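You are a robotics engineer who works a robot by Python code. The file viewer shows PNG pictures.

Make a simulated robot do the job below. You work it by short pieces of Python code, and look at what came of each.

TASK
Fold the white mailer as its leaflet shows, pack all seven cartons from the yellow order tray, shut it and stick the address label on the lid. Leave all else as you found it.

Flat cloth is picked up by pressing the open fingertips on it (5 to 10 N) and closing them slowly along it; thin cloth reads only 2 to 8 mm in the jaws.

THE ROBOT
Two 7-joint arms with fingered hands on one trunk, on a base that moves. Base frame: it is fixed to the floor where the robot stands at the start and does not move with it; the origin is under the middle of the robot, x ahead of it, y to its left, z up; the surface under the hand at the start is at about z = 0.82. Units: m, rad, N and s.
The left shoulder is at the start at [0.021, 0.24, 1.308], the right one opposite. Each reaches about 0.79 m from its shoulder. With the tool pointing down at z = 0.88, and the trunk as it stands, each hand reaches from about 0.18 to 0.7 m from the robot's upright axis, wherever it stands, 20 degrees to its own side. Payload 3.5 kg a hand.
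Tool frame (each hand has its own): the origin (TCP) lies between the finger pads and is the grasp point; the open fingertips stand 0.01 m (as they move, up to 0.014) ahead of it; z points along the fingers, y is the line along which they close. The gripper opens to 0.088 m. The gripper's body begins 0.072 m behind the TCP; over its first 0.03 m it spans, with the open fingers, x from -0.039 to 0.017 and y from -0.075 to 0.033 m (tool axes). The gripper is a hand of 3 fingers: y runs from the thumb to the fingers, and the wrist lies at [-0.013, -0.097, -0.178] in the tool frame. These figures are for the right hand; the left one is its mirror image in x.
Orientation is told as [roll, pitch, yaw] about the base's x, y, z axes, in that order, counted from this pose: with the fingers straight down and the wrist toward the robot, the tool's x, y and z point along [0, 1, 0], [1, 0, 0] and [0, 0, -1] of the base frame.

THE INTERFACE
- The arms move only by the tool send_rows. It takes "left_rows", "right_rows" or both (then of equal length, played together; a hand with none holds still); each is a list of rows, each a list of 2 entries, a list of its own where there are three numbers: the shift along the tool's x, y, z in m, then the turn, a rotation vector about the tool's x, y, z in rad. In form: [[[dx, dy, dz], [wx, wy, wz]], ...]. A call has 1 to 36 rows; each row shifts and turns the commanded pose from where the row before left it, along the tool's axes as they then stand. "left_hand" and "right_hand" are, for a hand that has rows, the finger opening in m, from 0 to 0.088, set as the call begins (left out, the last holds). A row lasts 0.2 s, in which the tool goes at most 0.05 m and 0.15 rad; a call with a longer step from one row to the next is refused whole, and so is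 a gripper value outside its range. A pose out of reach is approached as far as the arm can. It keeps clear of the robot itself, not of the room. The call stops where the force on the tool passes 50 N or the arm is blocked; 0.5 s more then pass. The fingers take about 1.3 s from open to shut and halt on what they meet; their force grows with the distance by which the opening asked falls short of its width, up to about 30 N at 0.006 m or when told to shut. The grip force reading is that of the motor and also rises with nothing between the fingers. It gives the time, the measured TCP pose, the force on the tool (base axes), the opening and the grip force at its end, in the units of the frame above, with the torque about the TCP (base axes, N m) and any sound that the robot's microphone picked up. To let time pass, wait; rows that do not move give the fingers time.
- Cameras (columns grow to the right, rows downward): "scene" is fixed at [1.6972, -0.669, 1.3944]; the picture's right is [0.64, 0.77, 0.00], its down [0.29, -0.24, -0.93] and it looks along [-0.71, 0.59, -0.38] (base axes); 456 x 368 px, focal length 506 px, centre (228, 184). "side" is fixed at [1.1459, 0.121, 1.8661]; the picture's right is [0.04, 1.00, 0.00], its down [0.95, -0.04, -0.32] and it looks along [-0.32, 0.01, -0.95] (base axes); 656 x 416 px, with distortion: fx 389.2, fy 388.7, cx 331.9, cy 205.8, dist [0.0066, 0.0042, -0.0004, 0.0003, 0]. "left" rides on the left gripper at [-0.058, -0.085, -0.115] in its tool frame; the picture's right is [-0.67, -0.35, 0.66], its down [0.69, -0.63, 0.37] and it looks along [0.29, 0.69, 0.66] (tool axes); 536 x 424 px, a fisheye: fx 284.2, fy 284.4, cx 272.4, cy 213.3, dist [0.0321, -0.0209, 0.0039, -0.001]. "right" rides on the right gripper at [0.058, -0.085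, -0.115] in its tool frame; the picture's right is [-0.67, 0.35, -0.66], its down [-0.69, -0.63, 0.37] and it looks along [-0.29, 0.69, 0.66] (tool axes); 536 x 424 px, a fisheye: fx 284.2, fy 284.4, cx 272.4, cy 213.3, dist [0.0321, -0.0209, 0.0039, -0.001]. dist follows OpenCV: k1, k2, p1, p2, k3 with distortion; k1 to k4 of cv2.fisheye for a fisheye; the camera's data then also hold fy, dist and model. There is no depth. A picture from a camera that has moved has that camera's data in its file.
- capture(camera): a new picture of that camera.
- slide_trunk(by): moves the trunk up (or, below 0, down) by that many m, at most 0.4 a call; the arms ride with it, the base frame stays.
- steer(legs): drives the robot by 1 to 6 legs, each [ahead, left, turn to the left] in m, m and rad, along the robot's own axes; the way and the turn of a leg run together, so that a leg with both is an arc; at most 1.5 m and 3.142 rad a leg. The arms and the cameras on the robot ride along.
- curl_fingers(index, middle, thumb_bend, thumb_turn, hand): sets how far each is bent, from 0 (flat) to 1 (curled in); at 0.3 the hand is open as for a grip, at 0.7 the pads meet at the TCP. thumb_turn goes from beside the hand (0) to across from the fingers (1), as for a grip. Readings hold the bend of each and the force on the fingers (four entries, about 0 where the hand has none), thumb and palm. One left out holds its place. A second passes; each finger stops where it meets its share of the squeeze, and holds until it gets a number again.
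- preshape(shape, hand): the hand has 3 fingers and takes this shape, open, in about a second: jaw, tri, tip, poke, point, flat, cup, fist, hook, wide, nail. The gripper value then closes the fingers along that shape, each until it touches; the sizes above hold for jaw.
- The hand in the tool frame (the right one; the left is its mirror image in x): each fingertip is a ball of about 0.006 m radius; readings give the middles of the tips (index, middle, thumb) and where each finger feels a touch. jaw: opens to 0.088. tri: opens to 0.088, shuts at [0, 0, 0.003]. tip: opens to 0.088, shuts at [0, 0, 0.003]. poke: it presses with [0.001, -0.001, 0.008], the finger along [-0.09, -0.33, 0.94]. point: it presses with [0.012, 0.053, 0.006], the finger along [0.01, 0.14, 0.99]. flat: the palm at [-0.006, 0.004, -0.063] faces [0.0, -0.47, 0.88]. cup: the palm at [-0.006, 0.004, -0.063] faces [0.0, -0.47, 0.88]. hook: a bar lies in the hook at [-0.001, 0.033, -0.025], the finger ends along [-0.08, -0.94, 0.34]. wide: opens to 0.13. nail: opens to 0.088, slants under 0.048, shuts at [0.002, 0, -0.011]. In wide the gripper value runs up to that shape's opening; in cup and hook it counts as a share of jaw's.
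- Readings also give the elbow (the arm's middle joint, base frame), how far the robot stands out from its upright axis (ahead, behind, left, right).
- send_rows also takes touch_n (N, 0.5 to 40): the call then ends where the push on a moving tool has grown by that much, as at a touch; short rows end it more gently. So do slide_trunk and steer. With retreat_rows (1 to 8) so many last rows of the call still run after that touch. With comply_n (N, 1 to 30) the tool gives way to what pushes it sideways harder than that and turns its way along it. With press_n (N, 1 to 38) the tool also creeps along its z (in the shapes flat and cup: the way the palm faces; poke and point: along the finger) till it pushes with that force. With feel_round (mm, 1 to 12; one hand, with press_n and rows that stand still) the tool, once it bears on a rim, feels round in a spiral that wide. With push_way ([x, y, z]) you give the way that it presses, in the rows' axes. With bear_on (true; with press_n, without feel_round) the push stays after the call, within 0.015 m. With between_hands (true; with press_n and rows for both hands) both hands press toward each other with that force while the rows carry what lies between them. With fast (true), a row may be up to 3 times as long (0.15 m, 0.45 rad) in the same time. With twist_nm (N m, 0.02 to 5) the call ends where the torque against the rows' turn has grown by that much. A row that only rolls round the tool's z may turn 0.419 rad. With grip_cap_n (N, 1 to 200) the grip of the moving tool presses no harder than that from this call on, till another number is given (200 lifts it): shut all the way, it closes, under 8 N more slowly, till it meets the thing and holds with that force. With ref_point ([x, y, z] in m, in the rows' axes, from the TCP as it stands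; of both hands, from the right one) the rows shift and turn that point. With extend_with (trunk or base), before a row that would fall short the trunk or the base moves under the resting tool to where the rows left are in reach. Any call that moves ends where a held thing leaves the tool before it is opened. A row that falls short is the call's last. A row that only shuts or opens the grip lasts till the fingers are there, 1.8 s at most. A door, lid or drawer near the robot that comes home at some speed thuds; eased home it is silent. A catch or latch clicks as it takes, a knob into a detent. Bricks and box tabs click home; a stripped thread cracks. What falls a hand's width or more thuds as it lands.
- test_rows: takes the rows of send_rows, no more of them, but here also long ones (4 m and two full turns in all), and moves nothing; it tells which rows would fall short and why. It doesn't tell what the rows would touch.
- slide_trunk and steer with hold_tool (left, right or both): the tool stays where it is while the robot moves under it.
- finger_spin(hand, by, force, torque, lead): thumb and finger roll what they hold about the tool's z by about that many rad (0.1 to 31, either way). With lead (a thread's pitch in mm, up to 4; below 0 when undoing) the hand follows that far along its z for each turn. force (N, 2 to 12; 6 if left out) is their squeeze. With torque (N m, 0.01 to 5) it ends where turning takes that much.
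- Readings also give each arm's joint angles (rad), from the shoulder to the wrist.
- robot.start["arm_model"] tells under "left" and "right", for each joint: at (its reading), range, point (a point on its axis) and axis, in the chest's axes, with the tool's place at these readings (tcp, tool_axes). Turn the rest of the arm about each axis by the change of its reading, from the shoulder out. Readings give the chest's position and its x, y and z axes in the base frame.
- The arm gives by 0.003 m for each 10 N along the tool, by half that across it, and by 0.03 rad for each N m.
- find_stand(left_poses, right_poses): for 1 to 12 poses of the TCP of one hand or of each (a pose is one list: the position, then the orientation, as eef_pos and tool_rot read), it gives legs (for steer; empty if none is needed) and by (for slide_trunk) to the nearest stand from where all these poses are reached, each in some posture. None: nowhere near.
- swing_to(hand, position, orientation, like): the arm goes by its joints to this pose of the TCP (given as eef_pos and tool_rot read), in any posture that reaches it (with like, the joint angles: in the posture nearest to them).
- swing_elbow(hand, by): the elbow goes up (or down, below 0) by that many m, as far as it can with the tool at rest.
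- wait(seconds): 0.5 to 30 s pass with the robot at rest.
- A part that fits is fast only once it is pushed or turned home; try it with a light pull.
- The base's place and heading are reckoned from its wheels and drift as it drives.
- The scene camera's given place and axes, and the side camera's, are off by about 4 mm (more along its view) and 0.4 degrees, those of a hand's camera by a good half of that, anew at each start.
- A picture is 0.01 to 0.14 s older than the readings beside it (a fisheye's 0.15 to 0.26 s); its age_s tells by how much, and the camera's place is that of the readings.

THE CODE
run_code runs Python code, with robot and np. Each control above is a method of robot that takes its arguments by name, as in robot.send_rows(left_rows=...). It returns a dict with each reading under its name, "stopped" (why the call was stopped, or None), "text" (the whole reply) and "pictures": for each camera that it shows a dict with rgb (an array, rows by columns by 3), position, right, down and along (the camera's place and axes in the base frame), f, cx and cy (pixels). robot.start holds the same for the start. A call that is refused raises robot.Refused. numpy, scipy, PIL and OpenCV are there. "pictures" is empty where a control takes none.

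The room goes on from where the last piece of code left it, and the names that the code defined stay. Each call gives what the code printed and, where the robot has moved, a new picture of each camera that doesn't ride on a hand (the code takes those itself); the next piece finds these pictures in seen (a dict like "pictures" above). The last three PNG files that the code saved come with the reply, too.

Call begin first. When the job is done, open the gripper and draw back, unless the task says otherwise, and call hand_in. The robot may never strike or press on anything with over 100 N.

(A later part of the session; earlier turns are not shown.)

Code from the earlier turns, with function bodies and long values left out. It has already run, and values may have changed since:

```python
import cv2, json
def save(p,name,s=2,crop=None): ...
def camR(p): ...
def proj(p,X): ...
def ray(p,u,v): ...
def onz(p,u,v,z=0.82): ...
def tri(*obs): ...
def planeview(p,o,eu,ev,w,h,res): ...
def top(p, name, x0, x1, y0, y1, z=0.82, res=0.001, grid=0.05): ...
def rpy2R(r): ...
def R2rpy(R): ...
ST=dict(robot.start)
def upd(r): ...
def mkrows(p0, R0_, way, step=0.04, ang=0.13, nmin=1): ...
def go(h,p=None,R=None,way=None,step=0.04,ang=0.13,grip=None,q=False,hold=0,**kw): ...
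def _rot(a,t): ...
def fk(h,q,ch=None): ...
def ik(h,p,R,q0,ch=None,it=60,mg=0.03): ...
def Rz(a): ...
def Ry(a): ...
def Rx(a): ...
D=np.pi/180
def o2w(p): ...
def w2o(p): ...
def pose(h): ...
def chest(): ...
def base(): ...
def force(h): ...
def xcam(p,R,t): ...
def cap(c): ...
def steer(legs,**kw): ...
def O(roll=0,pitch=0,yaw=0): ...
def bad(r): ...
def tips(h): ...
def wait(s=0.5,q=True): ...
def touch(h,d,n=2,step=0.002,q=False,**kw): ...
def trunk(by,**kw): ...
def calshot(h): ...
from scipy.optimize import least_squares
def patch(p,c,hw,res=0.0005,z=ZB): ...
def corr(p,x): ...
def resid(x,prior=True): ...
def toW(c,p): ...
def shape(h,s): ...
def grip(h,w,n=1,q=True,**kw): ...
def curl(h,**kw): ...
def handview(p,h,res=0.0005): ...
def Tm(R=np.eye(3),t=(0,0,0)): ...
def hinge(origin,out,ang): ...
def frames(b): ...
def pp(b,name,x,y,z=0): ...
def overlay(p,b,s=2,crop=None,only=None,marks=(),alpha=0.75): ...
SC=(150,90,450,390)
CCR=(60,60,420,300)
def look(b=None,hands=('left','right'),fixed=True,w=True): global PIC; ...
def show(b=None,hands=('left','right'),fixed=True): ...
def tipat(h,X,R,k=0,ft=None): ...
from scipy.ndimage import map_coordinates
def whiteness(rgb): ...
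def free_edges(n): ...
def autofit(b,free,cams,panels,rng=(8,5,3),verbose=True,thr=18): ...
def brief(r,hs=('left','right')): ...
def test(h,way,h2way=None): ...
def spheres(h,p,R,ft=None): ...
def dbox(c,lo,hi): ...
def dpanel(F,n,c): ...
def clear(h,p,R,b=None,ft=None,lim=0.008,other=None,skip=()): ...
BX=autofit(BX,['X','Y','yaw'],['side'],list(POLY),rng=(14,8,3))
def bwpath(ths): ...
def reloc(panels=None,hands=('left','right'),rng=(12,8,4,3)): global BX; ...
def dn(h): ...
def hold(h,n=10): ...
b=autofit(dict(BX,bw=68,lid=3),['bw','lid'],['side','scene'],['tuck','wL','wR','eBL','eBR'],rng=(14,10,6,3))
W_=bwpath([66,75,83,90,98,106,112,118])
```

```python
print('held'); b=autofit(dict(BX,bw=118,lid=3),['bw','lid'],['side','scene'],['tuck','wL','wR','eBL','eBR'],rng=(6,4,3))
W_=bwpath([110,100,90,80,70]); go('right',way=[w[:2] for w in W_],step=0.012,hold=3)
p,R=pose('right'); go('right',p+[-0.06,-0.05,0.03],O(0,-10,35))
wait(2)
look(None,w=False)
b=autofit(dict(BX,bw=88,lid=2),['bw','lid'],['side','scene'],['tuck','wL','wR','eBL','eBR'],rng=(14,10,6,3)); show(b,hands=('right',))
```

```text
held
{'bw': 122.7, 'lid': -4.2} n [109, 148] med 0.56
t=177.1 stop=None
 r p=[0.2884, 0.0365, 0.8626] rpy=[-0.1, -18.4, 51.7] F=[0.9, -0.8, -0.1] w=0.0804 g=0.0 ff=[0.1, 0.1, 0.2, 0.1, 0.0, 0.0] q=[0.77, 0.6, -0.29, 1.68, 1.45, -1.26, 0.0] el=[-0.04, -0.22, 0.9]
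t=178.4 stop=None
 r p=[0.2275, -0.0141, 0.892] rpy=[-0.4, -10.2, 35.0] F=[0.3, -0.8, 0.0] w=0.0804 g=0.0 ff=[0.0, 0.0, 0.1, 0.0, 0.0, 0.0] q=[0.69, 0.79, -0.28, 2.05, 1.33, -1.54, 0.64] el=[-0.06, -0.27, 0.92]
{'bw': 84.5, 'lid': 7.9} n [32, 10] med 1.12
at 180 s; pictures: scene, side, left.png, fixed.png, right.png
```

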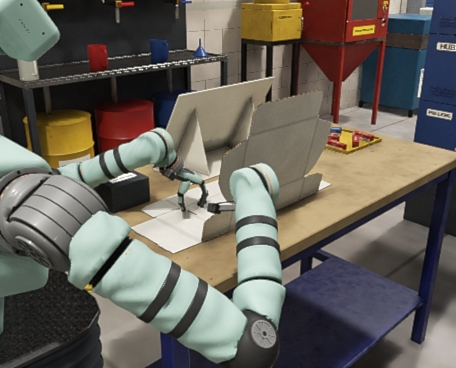

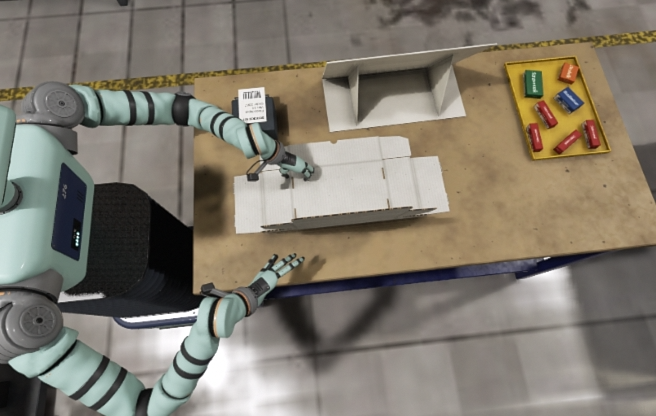

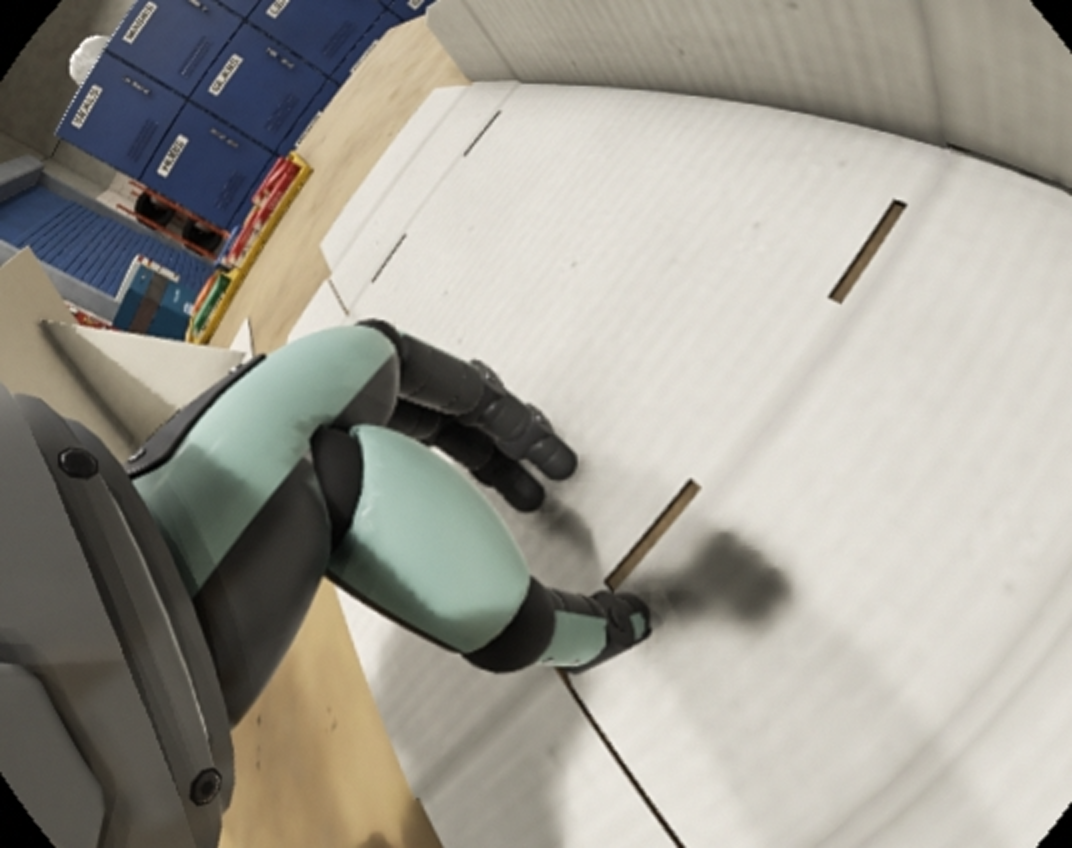

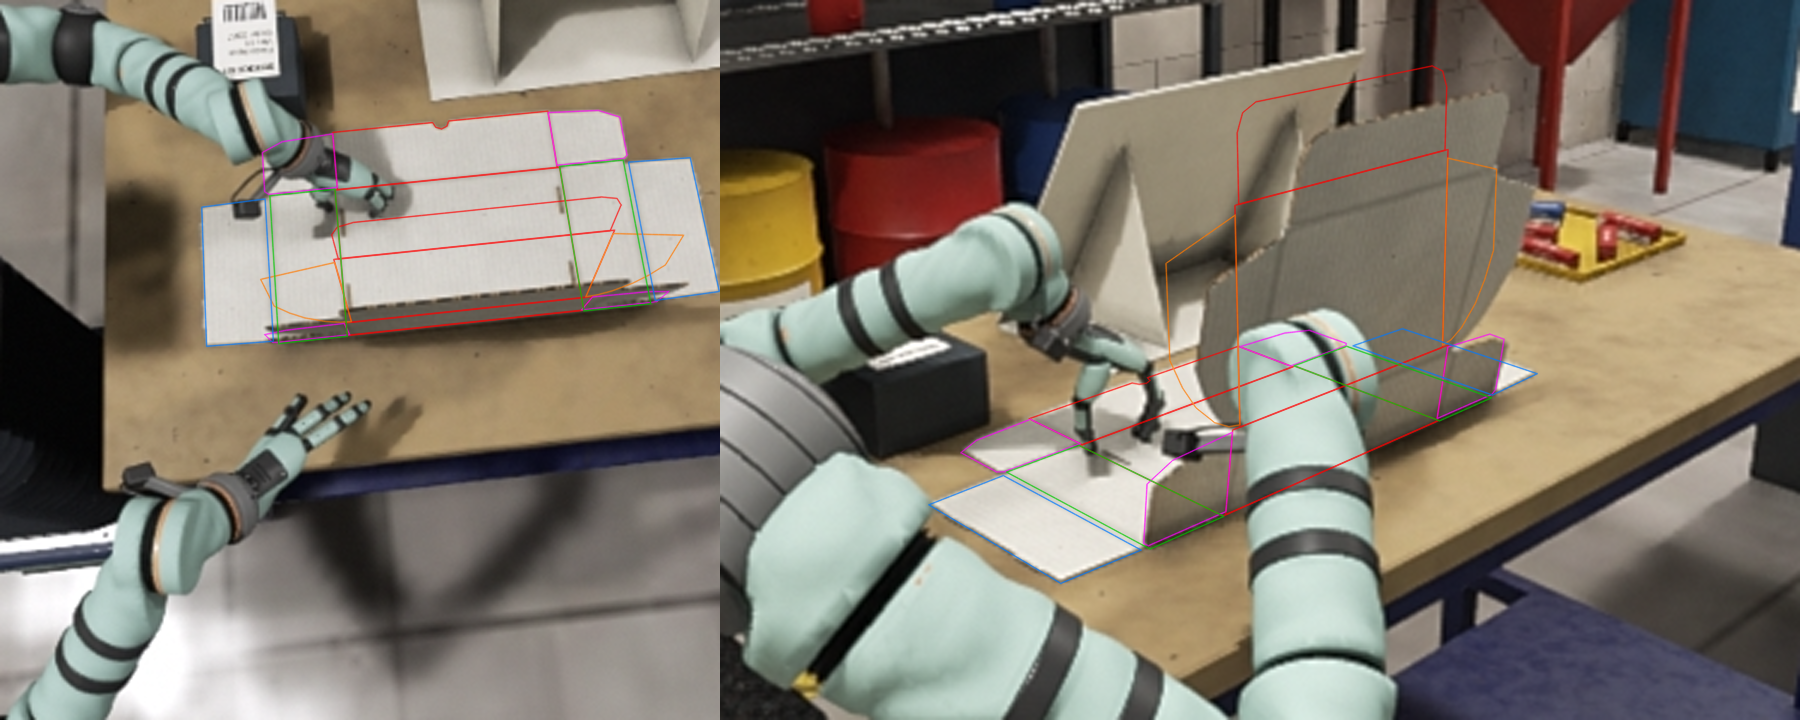

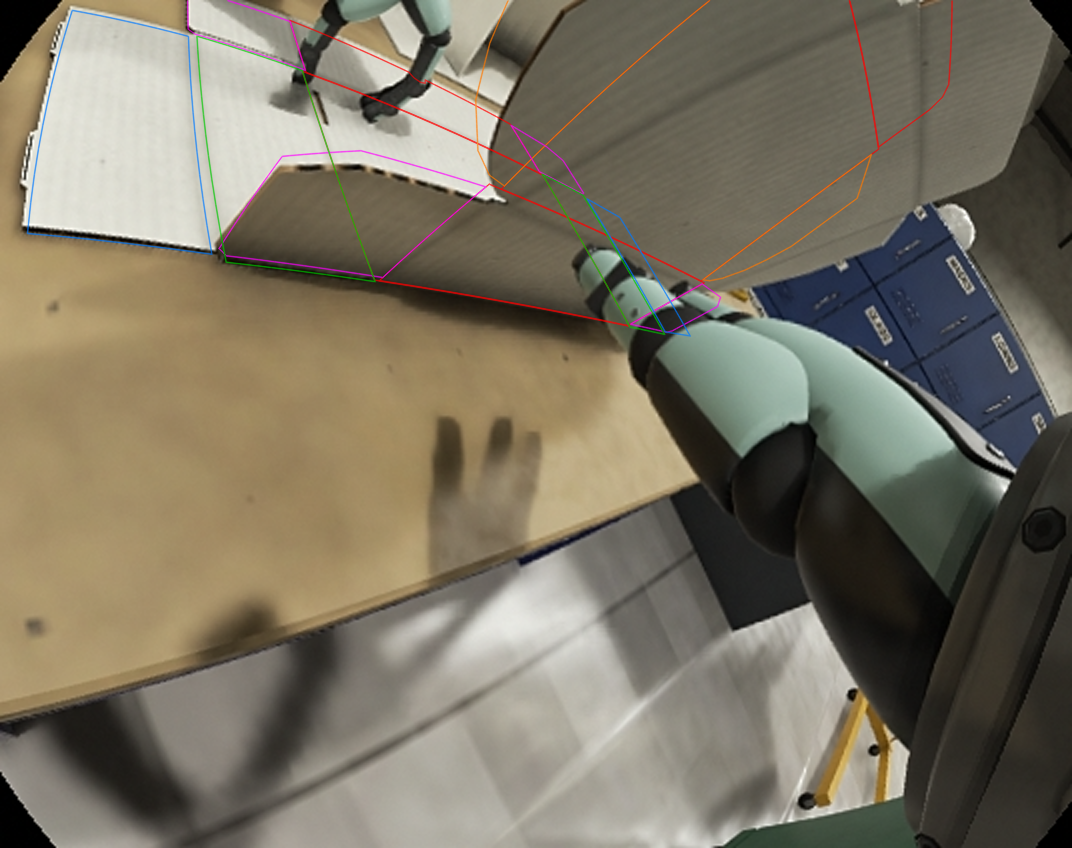

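```python
def disp2px(c,u,v):
    if c=='side': return ((u+0.5)/2.4-0.5+SC[0],(v+0.5)/2.4-0.5+SC[1])
    if c=='scene': return ((u-720+0.5)/3-0.5+CCR[0],(v+0.5)/3-0.5+CCR[1])
    return ((u+0.5)/2-0.5,(v+0.5)/2-0.5)
def fit(b,free,picks):
    sc=np.array([0.001 if k in('X','Y','z') else 0.5 for k in free])
    def mk(x): 
        bb=dict(b)
        for k,d,s in zip(free,x,sc): bb[k]=float(b[k]+d*s)
        return bb
    def res(x):
        bb=mk(x); return np.r_[np.concatenate([proj(PIC[c],pp(bb,*pt))-disp2px(c,*uv) for c,pt,uv in picks]),0.003*x]
    s=least_squares(res,np.zeros(len(free))); bb=mk(s.x)
    print({k:round(bb[k],4 if k in('X','Y','z') else 1) for k in free},'res',np.round(s.fun[:-len(free)],1)); return bb
def colgrad(b,free,cams,panels,rng=(6,4,3),verbose=True,thr=12,edges=None):
    # generic edge fit: strongest colour step near each model edge
    b=dict(b); S=[]
    for n in panels:
        for a,e in (edges or free_edges)(n):
            L=np.linalg.norm(e-a); t=(e-a)/L; m=max(1,int(L/0.006))
            for f in (np.arange(m)+0.5)/m: S.append((n,a+f*(e-a),t))
    sc=np.array([0.001 if k in('X','Y','z') else 0.5 for k in free])
    def pts(b,off=0):
        F=frames(b); return np.array([(F[n]@np.r_[q+t*1e-3*off,0,1])[:3] for n,q,t in S])
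    I={c:cv2.GaussianBlur(PIC[c]['rgb'].astype(np.float32),(0,0),0.7) for c in cams}
    for r in rng:
        T=[]; X=pts(b); Xt=pts(b,1)
        for c in cams:
            p=PIC[c]; q=proj(p,X); t=proj(p,Xt)-q; t/=np.linalg.norm(t,axis=1)[:,None]+1e-9; nn=np.c_[t[:,1],-t[:,0]]
            ss=np.arange(-r-1,r+1.01,0.25); Q=q[:,None]+ss[None,:,None]*nn[:,None]
            v=np.stack([map_coordinates(I[c][...,k],[Q[...,1],Q[...,0]],order=1,cval=np.nan) for k in range(3)],-1)
            g=np.linalg.norm(v[:,:-8]-v[:,8:],axis=-1); ok=np.isfinite(g).all(1); g=np.nan_to_num(g); k=g.argmax(1)
            ok&=(g.max(1)>thr)&(k>0)&(k<g.shape[1]-1); T.append((p,ok,q+ss[k+4][:,None]*nn,nn))
        def res(x):
            bb=dict(b)
            for k,d,s in zip(free,x,sc): bb[k]=b[k]+d*s
            X=pts(bb); return np.r_[np.concatenate([((proj(p,X)-tq)*nn).sum(1)[ok] for p,ok,tq,nn in T]),x*0.02]
        s=least_squares(res,np.zeros(len(free)),loss='cauchy',f_scale=0.8)
        for k,d,s_ in zip(free,s.x,sc): b[k]=float(b[k]+d*s_)
    if verbose: print({k:round(b[k],4 if k in('X','Y','z') else 1) for k in free},'n',[int(t[1].sum()) for t in T],'med',round(float(np.median(np.abs(s.fun))),2))
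    return b
LP=['tuck','wL','wR','eBL','eBR']
b=colgrad(dict(BX,bw=77,lid=-1),['bw','lid'],['scene','right'],LP,rng=(8,6,4,3))
wait(20); look(None,w=False)
b=colgrad(b,['bw','lid'],['scene','right'],LP); show(b,hands=('right',)); BX=b
```

```text
{'bw': 78.5, 'lid': -0.9} n [201, 135] med 0.53
{'bw': 78.6, 'lid': -1.2} n [200, 134] med 0.51
at 200 s; pictures: scene, side, left.png, fixed.png, right.png
```

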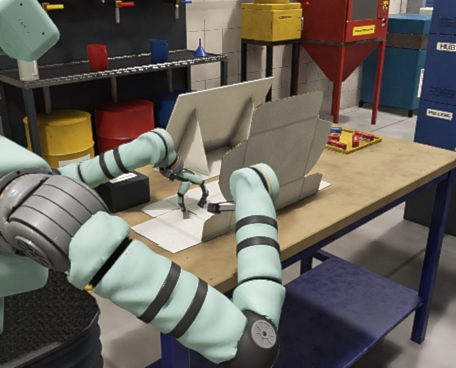

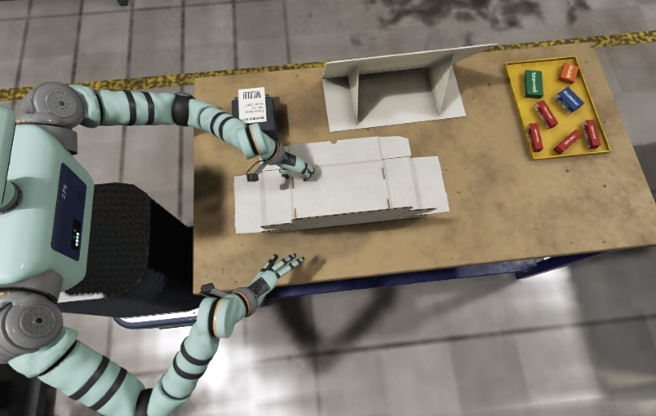

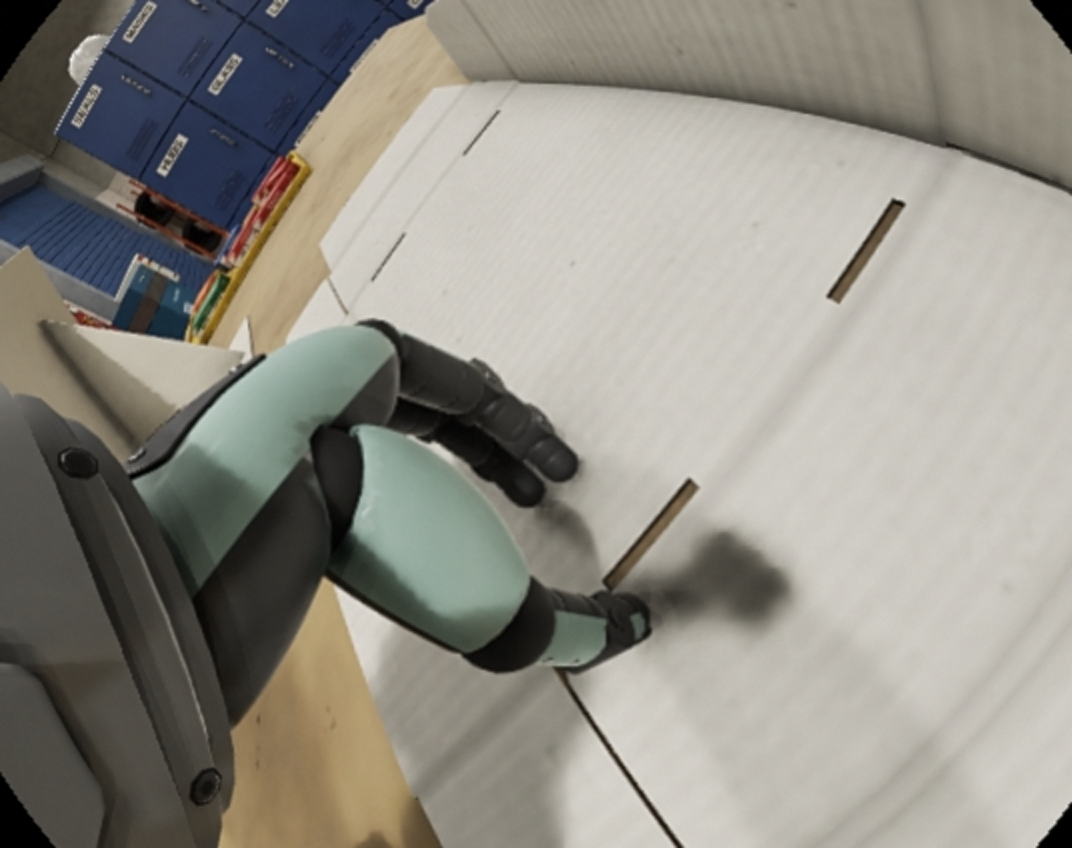

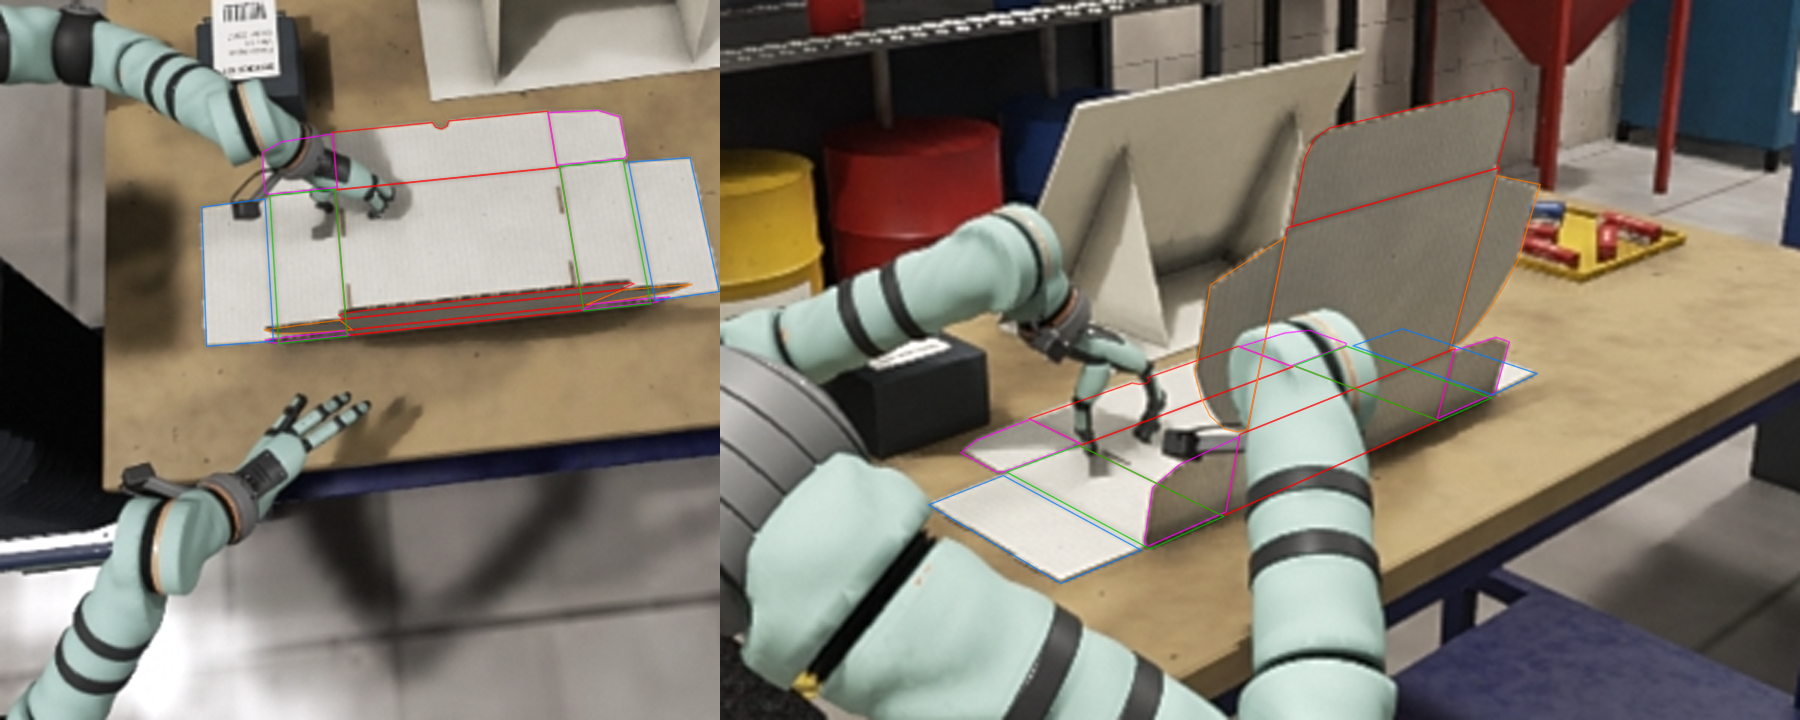

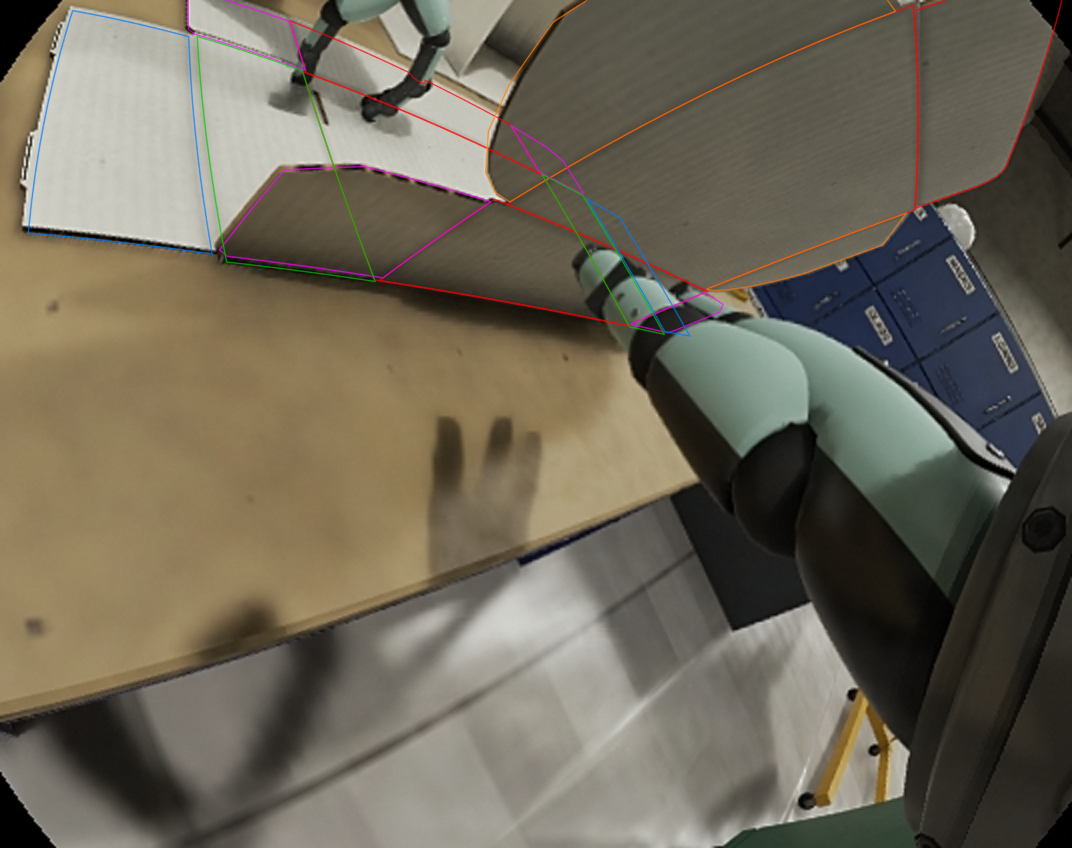

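```python
p,R=pose('left'); Rl=O(0,0,-5); Pl=np.array([0.205,0.285,0.843])
for th in (120,130,140): print(th,clear('left',Pl-[0,0,0.01],Rl,dict(BX,bw=th,lid=3),lim=0.02,skip=('idx','mid','thm','idxT','midT','thmT')))
go('left',way=[(p+[0,0,0.02],R),(Pl+[0,0,0.01],Rl),(Pl,Rl)],grip=0.06,q=True)
touch('left',[0,0,-0.02],q=True); hold('left',16)
def bwpath(ths):
    W_=[]
    for th in ths:
        b=dict(BX,bw=th,lid=0); r_=0.072; R=O(0,np.interp(th,[60,90,140],[-15,-10,8]),np.interp(th,[60,140],[50,60]))
        X=pp(b,'bw',0.10,r_,-0.007); W_.append((tipat('right',X,R,(0,1)),R,b))
    return W_
W_=bwpath([68,80,90,100,110,118,126,132])
print([clear('right',p,R,other=spheres('left',*pose('left'))) for p,R,b in W_])
go('right',way=[w[:2] for w in W_[:1]])
go('right',way=[w[:2] for w in W_[1:]],step=0.012,hold=3)
look(None,hands=('right',))
b=colgrad(dict(BX,bw=134,lid=0),['bw','lid'],['scene','right','side'],LP,rng=(8,6,4,3)); show(b,hands=('right',))
```

```text
120 {}
130 {}
140 {'palm2/wR': 9, 'kn/wR': 17}
t=204.4 stop=None
 l p=[0.2062, 0.2846, 0.8333] rpy=[0.1, -0.2, -4.9] F=[-1.2, 0.1, 17.0] w=0.0593 g=0.1 ff=[6.9, 8.3, 0.2, 0.0, 2.8, 0.0] q=[0.72, 0.53, -0.5, 2.06, 1.03, -2.06, 1.46] el=[-0.04, 0.51, 0.88]
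[{}, {}, {}, {}, {}, {}, {}, {}]
t=205.5 stop=None
 r p=[0.2747, 0.0408, 0.8471] rpy=[0.2, -13.5, 51.0] F=[-0.5, -0.9, 0.0] w=0.0804 g=0.0 ff=[0.0, 0.0, 0.0, 0.0, 0.0, 0.0] q=[0.78, 0.62, -0.35, 1.7, 1.42, -1.32, 0.11] el=[-0.04, -0.22, 0.91]
t=208.2 stop=None
 r p=[0.2773, 0.1007, 0.8704] rpy=[-0.3, 4.5, 58.7] F=[0.8, -2.6, 2.5] w=0.0804 g=0.0 ff=[0.1, 3.1, 0.0, 0.0, 0.0, 0.0] q=[1.14, 0.53, -0.6, 1.47, 1.58, -1.65, 0.31] el=[0.04, -0.16, 0.97]
{'bw': 130.2, 'lid': 1.1} n [187, 76, 188] med 0.53
at 209 s; pictures: scene, side, fixed.png, right.png
```

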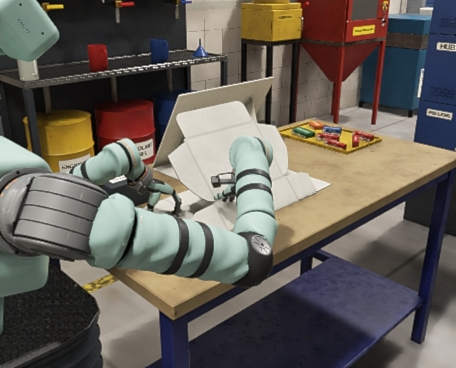

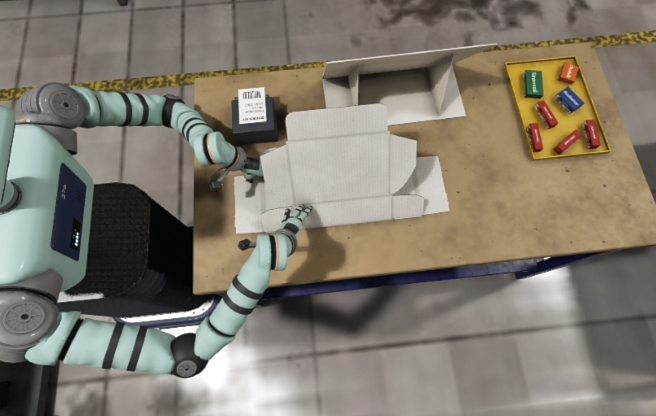

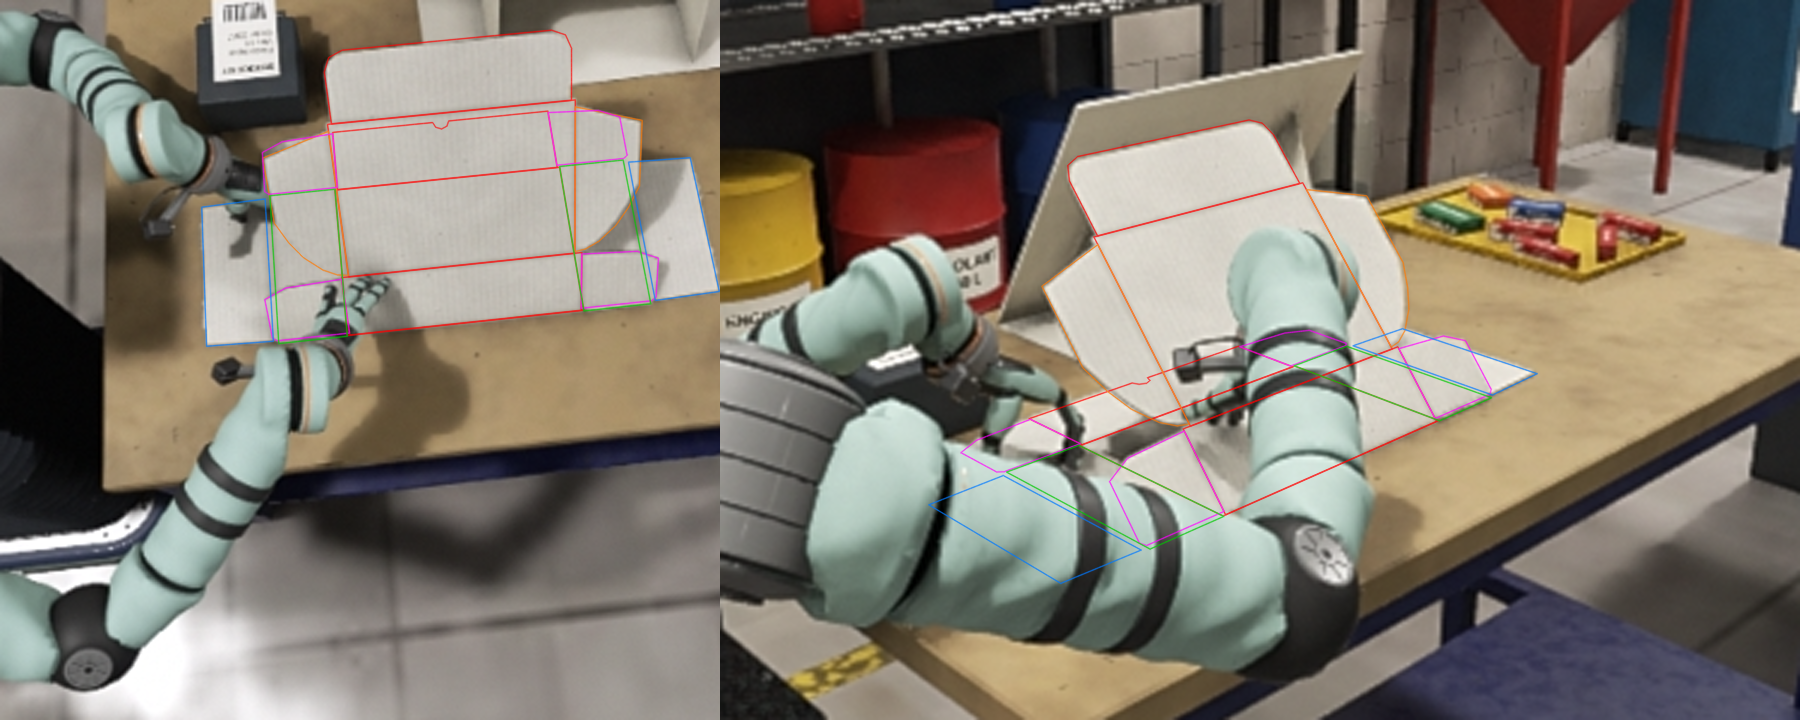

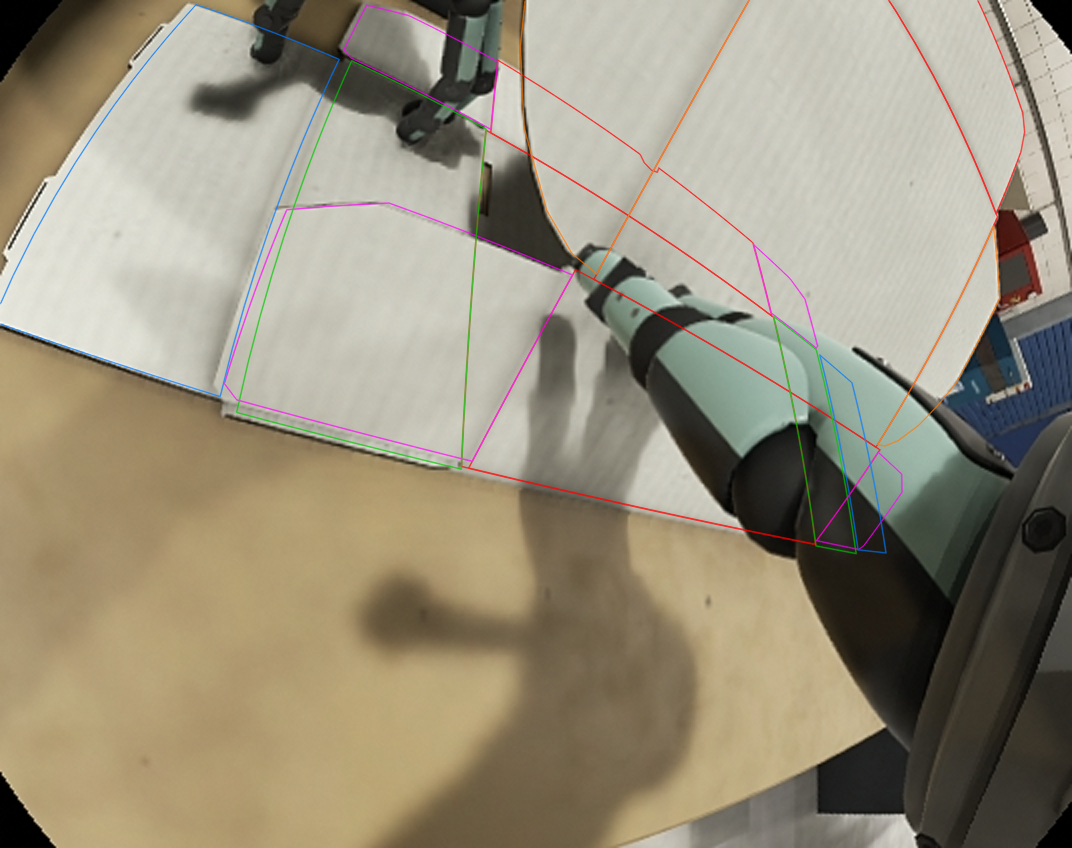

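```python
W_=bwpath([136,139.5]); go('right',way=[w[:2] for w in W_],step=0.006,hold=3)
look(None,hands=('right',)); b=colgrad(dict(BX,bw=137,lid=1),['bw','lid'],['scene','right','side'],LP,rng=(8,6,4,3))
W_=bwpath([130,120,110,100,90,80,70]); go('right',way=[w[:2] for w in W_],step=0.012,hold=3,q=True)
p,R=pose('right'); go('right',p+[-0.07,-0.04,0.06],O(0,-10,30),q=True)
p,R=pose('left'); go('left',p+[0,0.02,0.10],O(0,0,0),q=True)
r=trunk(0.10,hold_tool='both')
look(None)
b=colgrad(dict(BX,bw=90,lid=0),['bw','lid'],['scene','right','side'],LP,rng=(8,6,4,3)); b=autofit(b,['X','Y','yaw'],['left','right','side'],['iL','iR','fw','eFL','eFR']); show(b); BX=b
```

```text
t=210.4 stop=None
 r p=[0.2812, 0.109, 0.8683] rpy=[-0.2, 7.5, 59.7] F=[1.3, -4.4, 4.5] w=0.0804 g=0.0 ff=[0.1, 6.2, 0.0, 0.0, 0.0, 0.0] q=[1.19, 0.5, -0.63, 1.4, 1.6, -1.69, 0.3] el=[0.05, -0.15, 0.98]
{'bw': 136.5, 'lid': 1.3} n [161, 71, 134] med 1.08
t=217.2 stop=None
 l p=[0.2091, 0.3049, 0.9242] rpy=[-0.1, 1.1, -0.6] F=[0.3, -0.2, 0.4] w=0.0584 g=0.0 ff=[0.0, 0.0, 0.0, 0.0, 0.0, 0.1] q=[0.67, 0.53, -0.52, 1.9, 1.0, -1.95, 1.41] el=[-0.07, 0.51, 1.0]
 r p=[0.2057, -0.0008, 0.9041] rpy=[-0.3, -10.0, 30.1] F=[0.8, -0.2, -0.2] w=0.0804 g=0.1 ff=[0.0, 0.0, 0.0, 0.0, 0.1, 0.0] q=[0.49, 0.66, -0.43, 1.91, 1.01, -1.3, 0.57] el=[-0.12, -0.24, 0.99]
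chest [-0.305  0.159  1.203] [ 0.996 -0.004 -0.085] [-0.282, 0.172] [0.598, 0.254, 0.428, 0.478] elbows [-0.069995    0.51362267  0.9972    ] [-0.12094898 -0.24147407  0.9894    ]
{'bw': 104.9, 'lid': -16.9} n [83, 85, 100] med 1.32
{'X': 0.4256, 'Y': 0.2337, 'yaw': 182.0} n [105, 86, 153] med 0.47
at 218 s; pictures: scene, side, fixed.png, left.png, right.png
```

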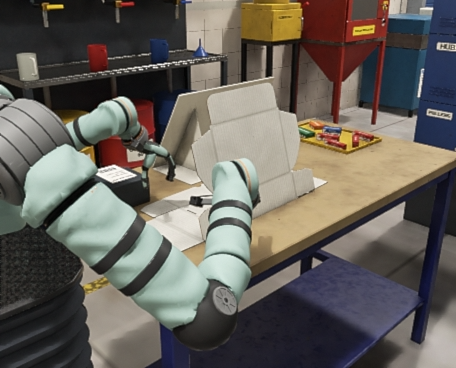

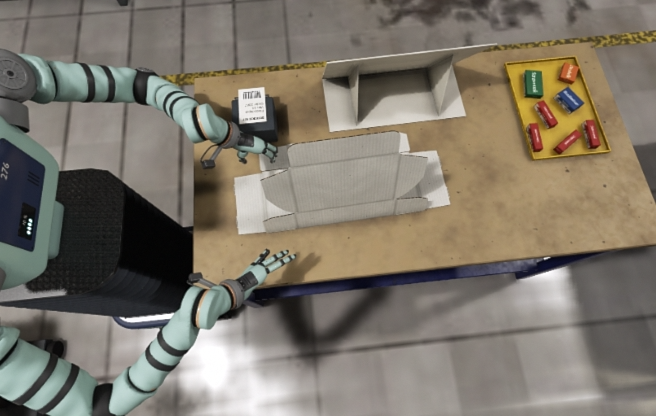

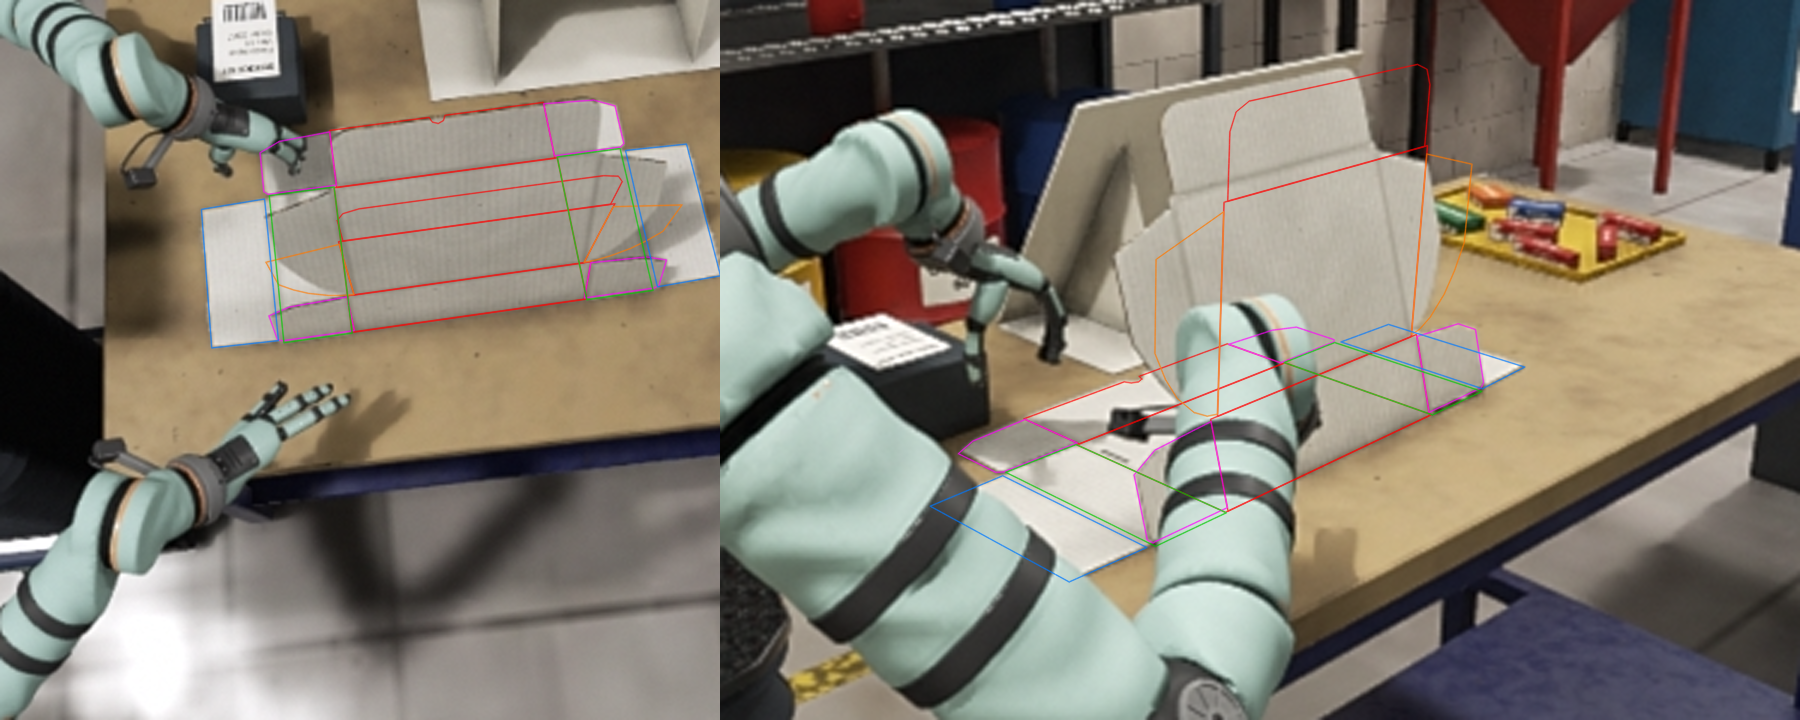

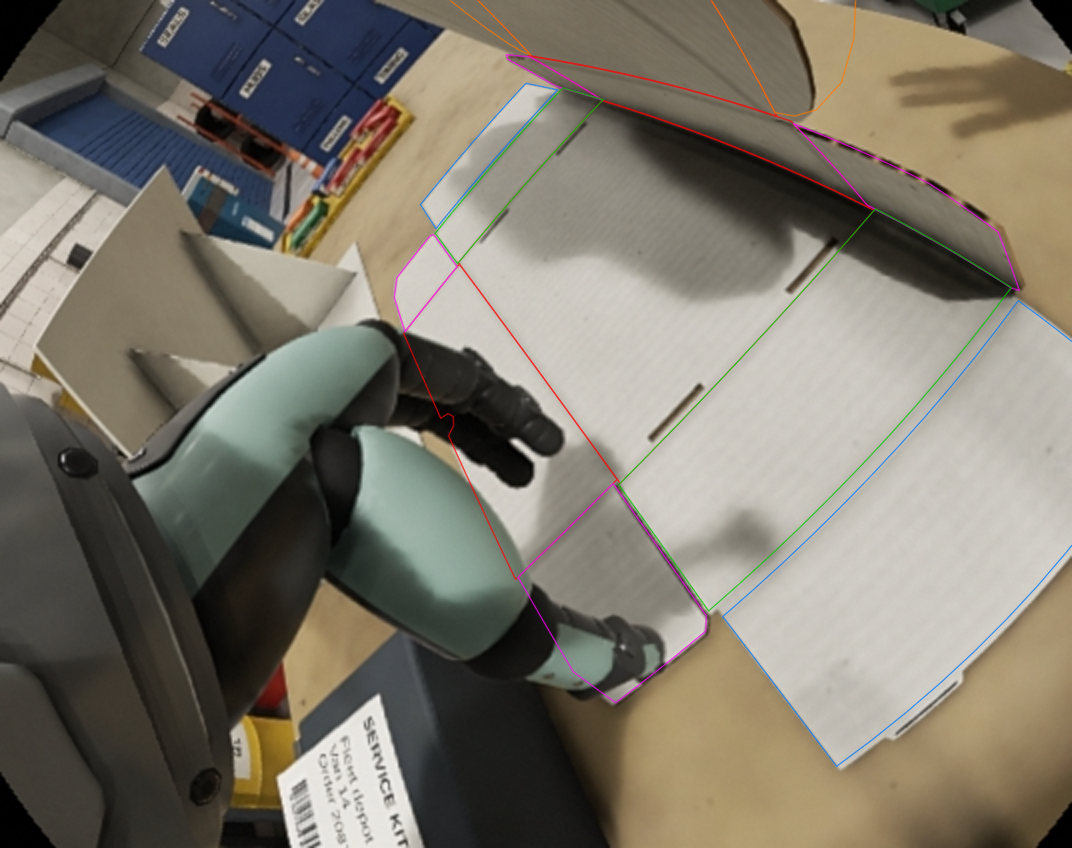

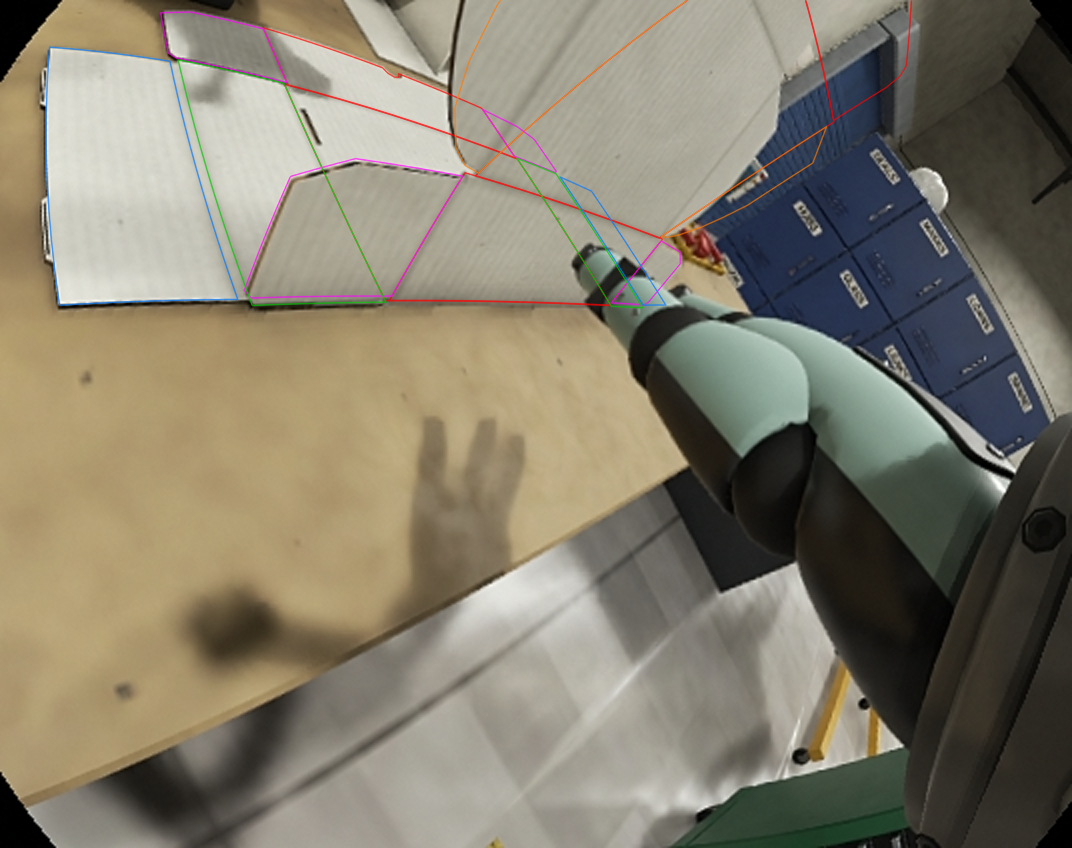

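```python
BX=colgrad(dict(BX,bw=104,lid=1),['bw','lid'],['scene','right','side','left'],LP,rng=(8,6,4,3))
shape('right','jaw'); grip('right',0.04)
F=frames(BX); E=F['eBR']
n_in=E[:3,2]; up_=-E[:3,0]; out_=E[:3,1]; print(n_in,up_,out_)
def Rzy(z,y):
    z=np.array(z,float); z/=np.linalg.norm(z); y=np.array(y,float); y-=z*(y@z); y/=np.linalg.norm(y); return np.array([np.cross(y,z),y,z]).T
a=35*D; Rg=Rzy(-up_*np.cos(a)-out_*np.sin(a),n_in+np.array([0,0,0.1])); Pg=pp(BX,'eBR',-0.046,0.066)
print(Pg,R2rpy(Rg)/D,clear('right',Pg,Rg,BX,lim=0.012))
pre=Pg-Rg[:,2]*0.06
test('right',[(pre,Rg),(Pg,Rg),(Pg+[-0.135,-0.045,0],Rg)])
show(BX,hands=())
```

```text
{'bw': 105.3, 'lid': 0.7} n [192, 102, 203, 80] med 0.72
[-0.03424498  0.96408327 -0.26338323] [-0.00934968  0.26321723  0.96469128] [-0.99936973 -0.03549838  0.        ]
[0.22756699 0.14676385 0.8661758 ] [-35.67797835  13.38920565  89.29596807] {}
right every row is in reach
right fingertips at the last pose, as now bent (base frame): [[0.913, -0.191, 0.856], [0.911, -0.18, 0.864], [0.962, -0.188, 0.871]]
at 221 s; pictures: scene, side, fixed.png
```

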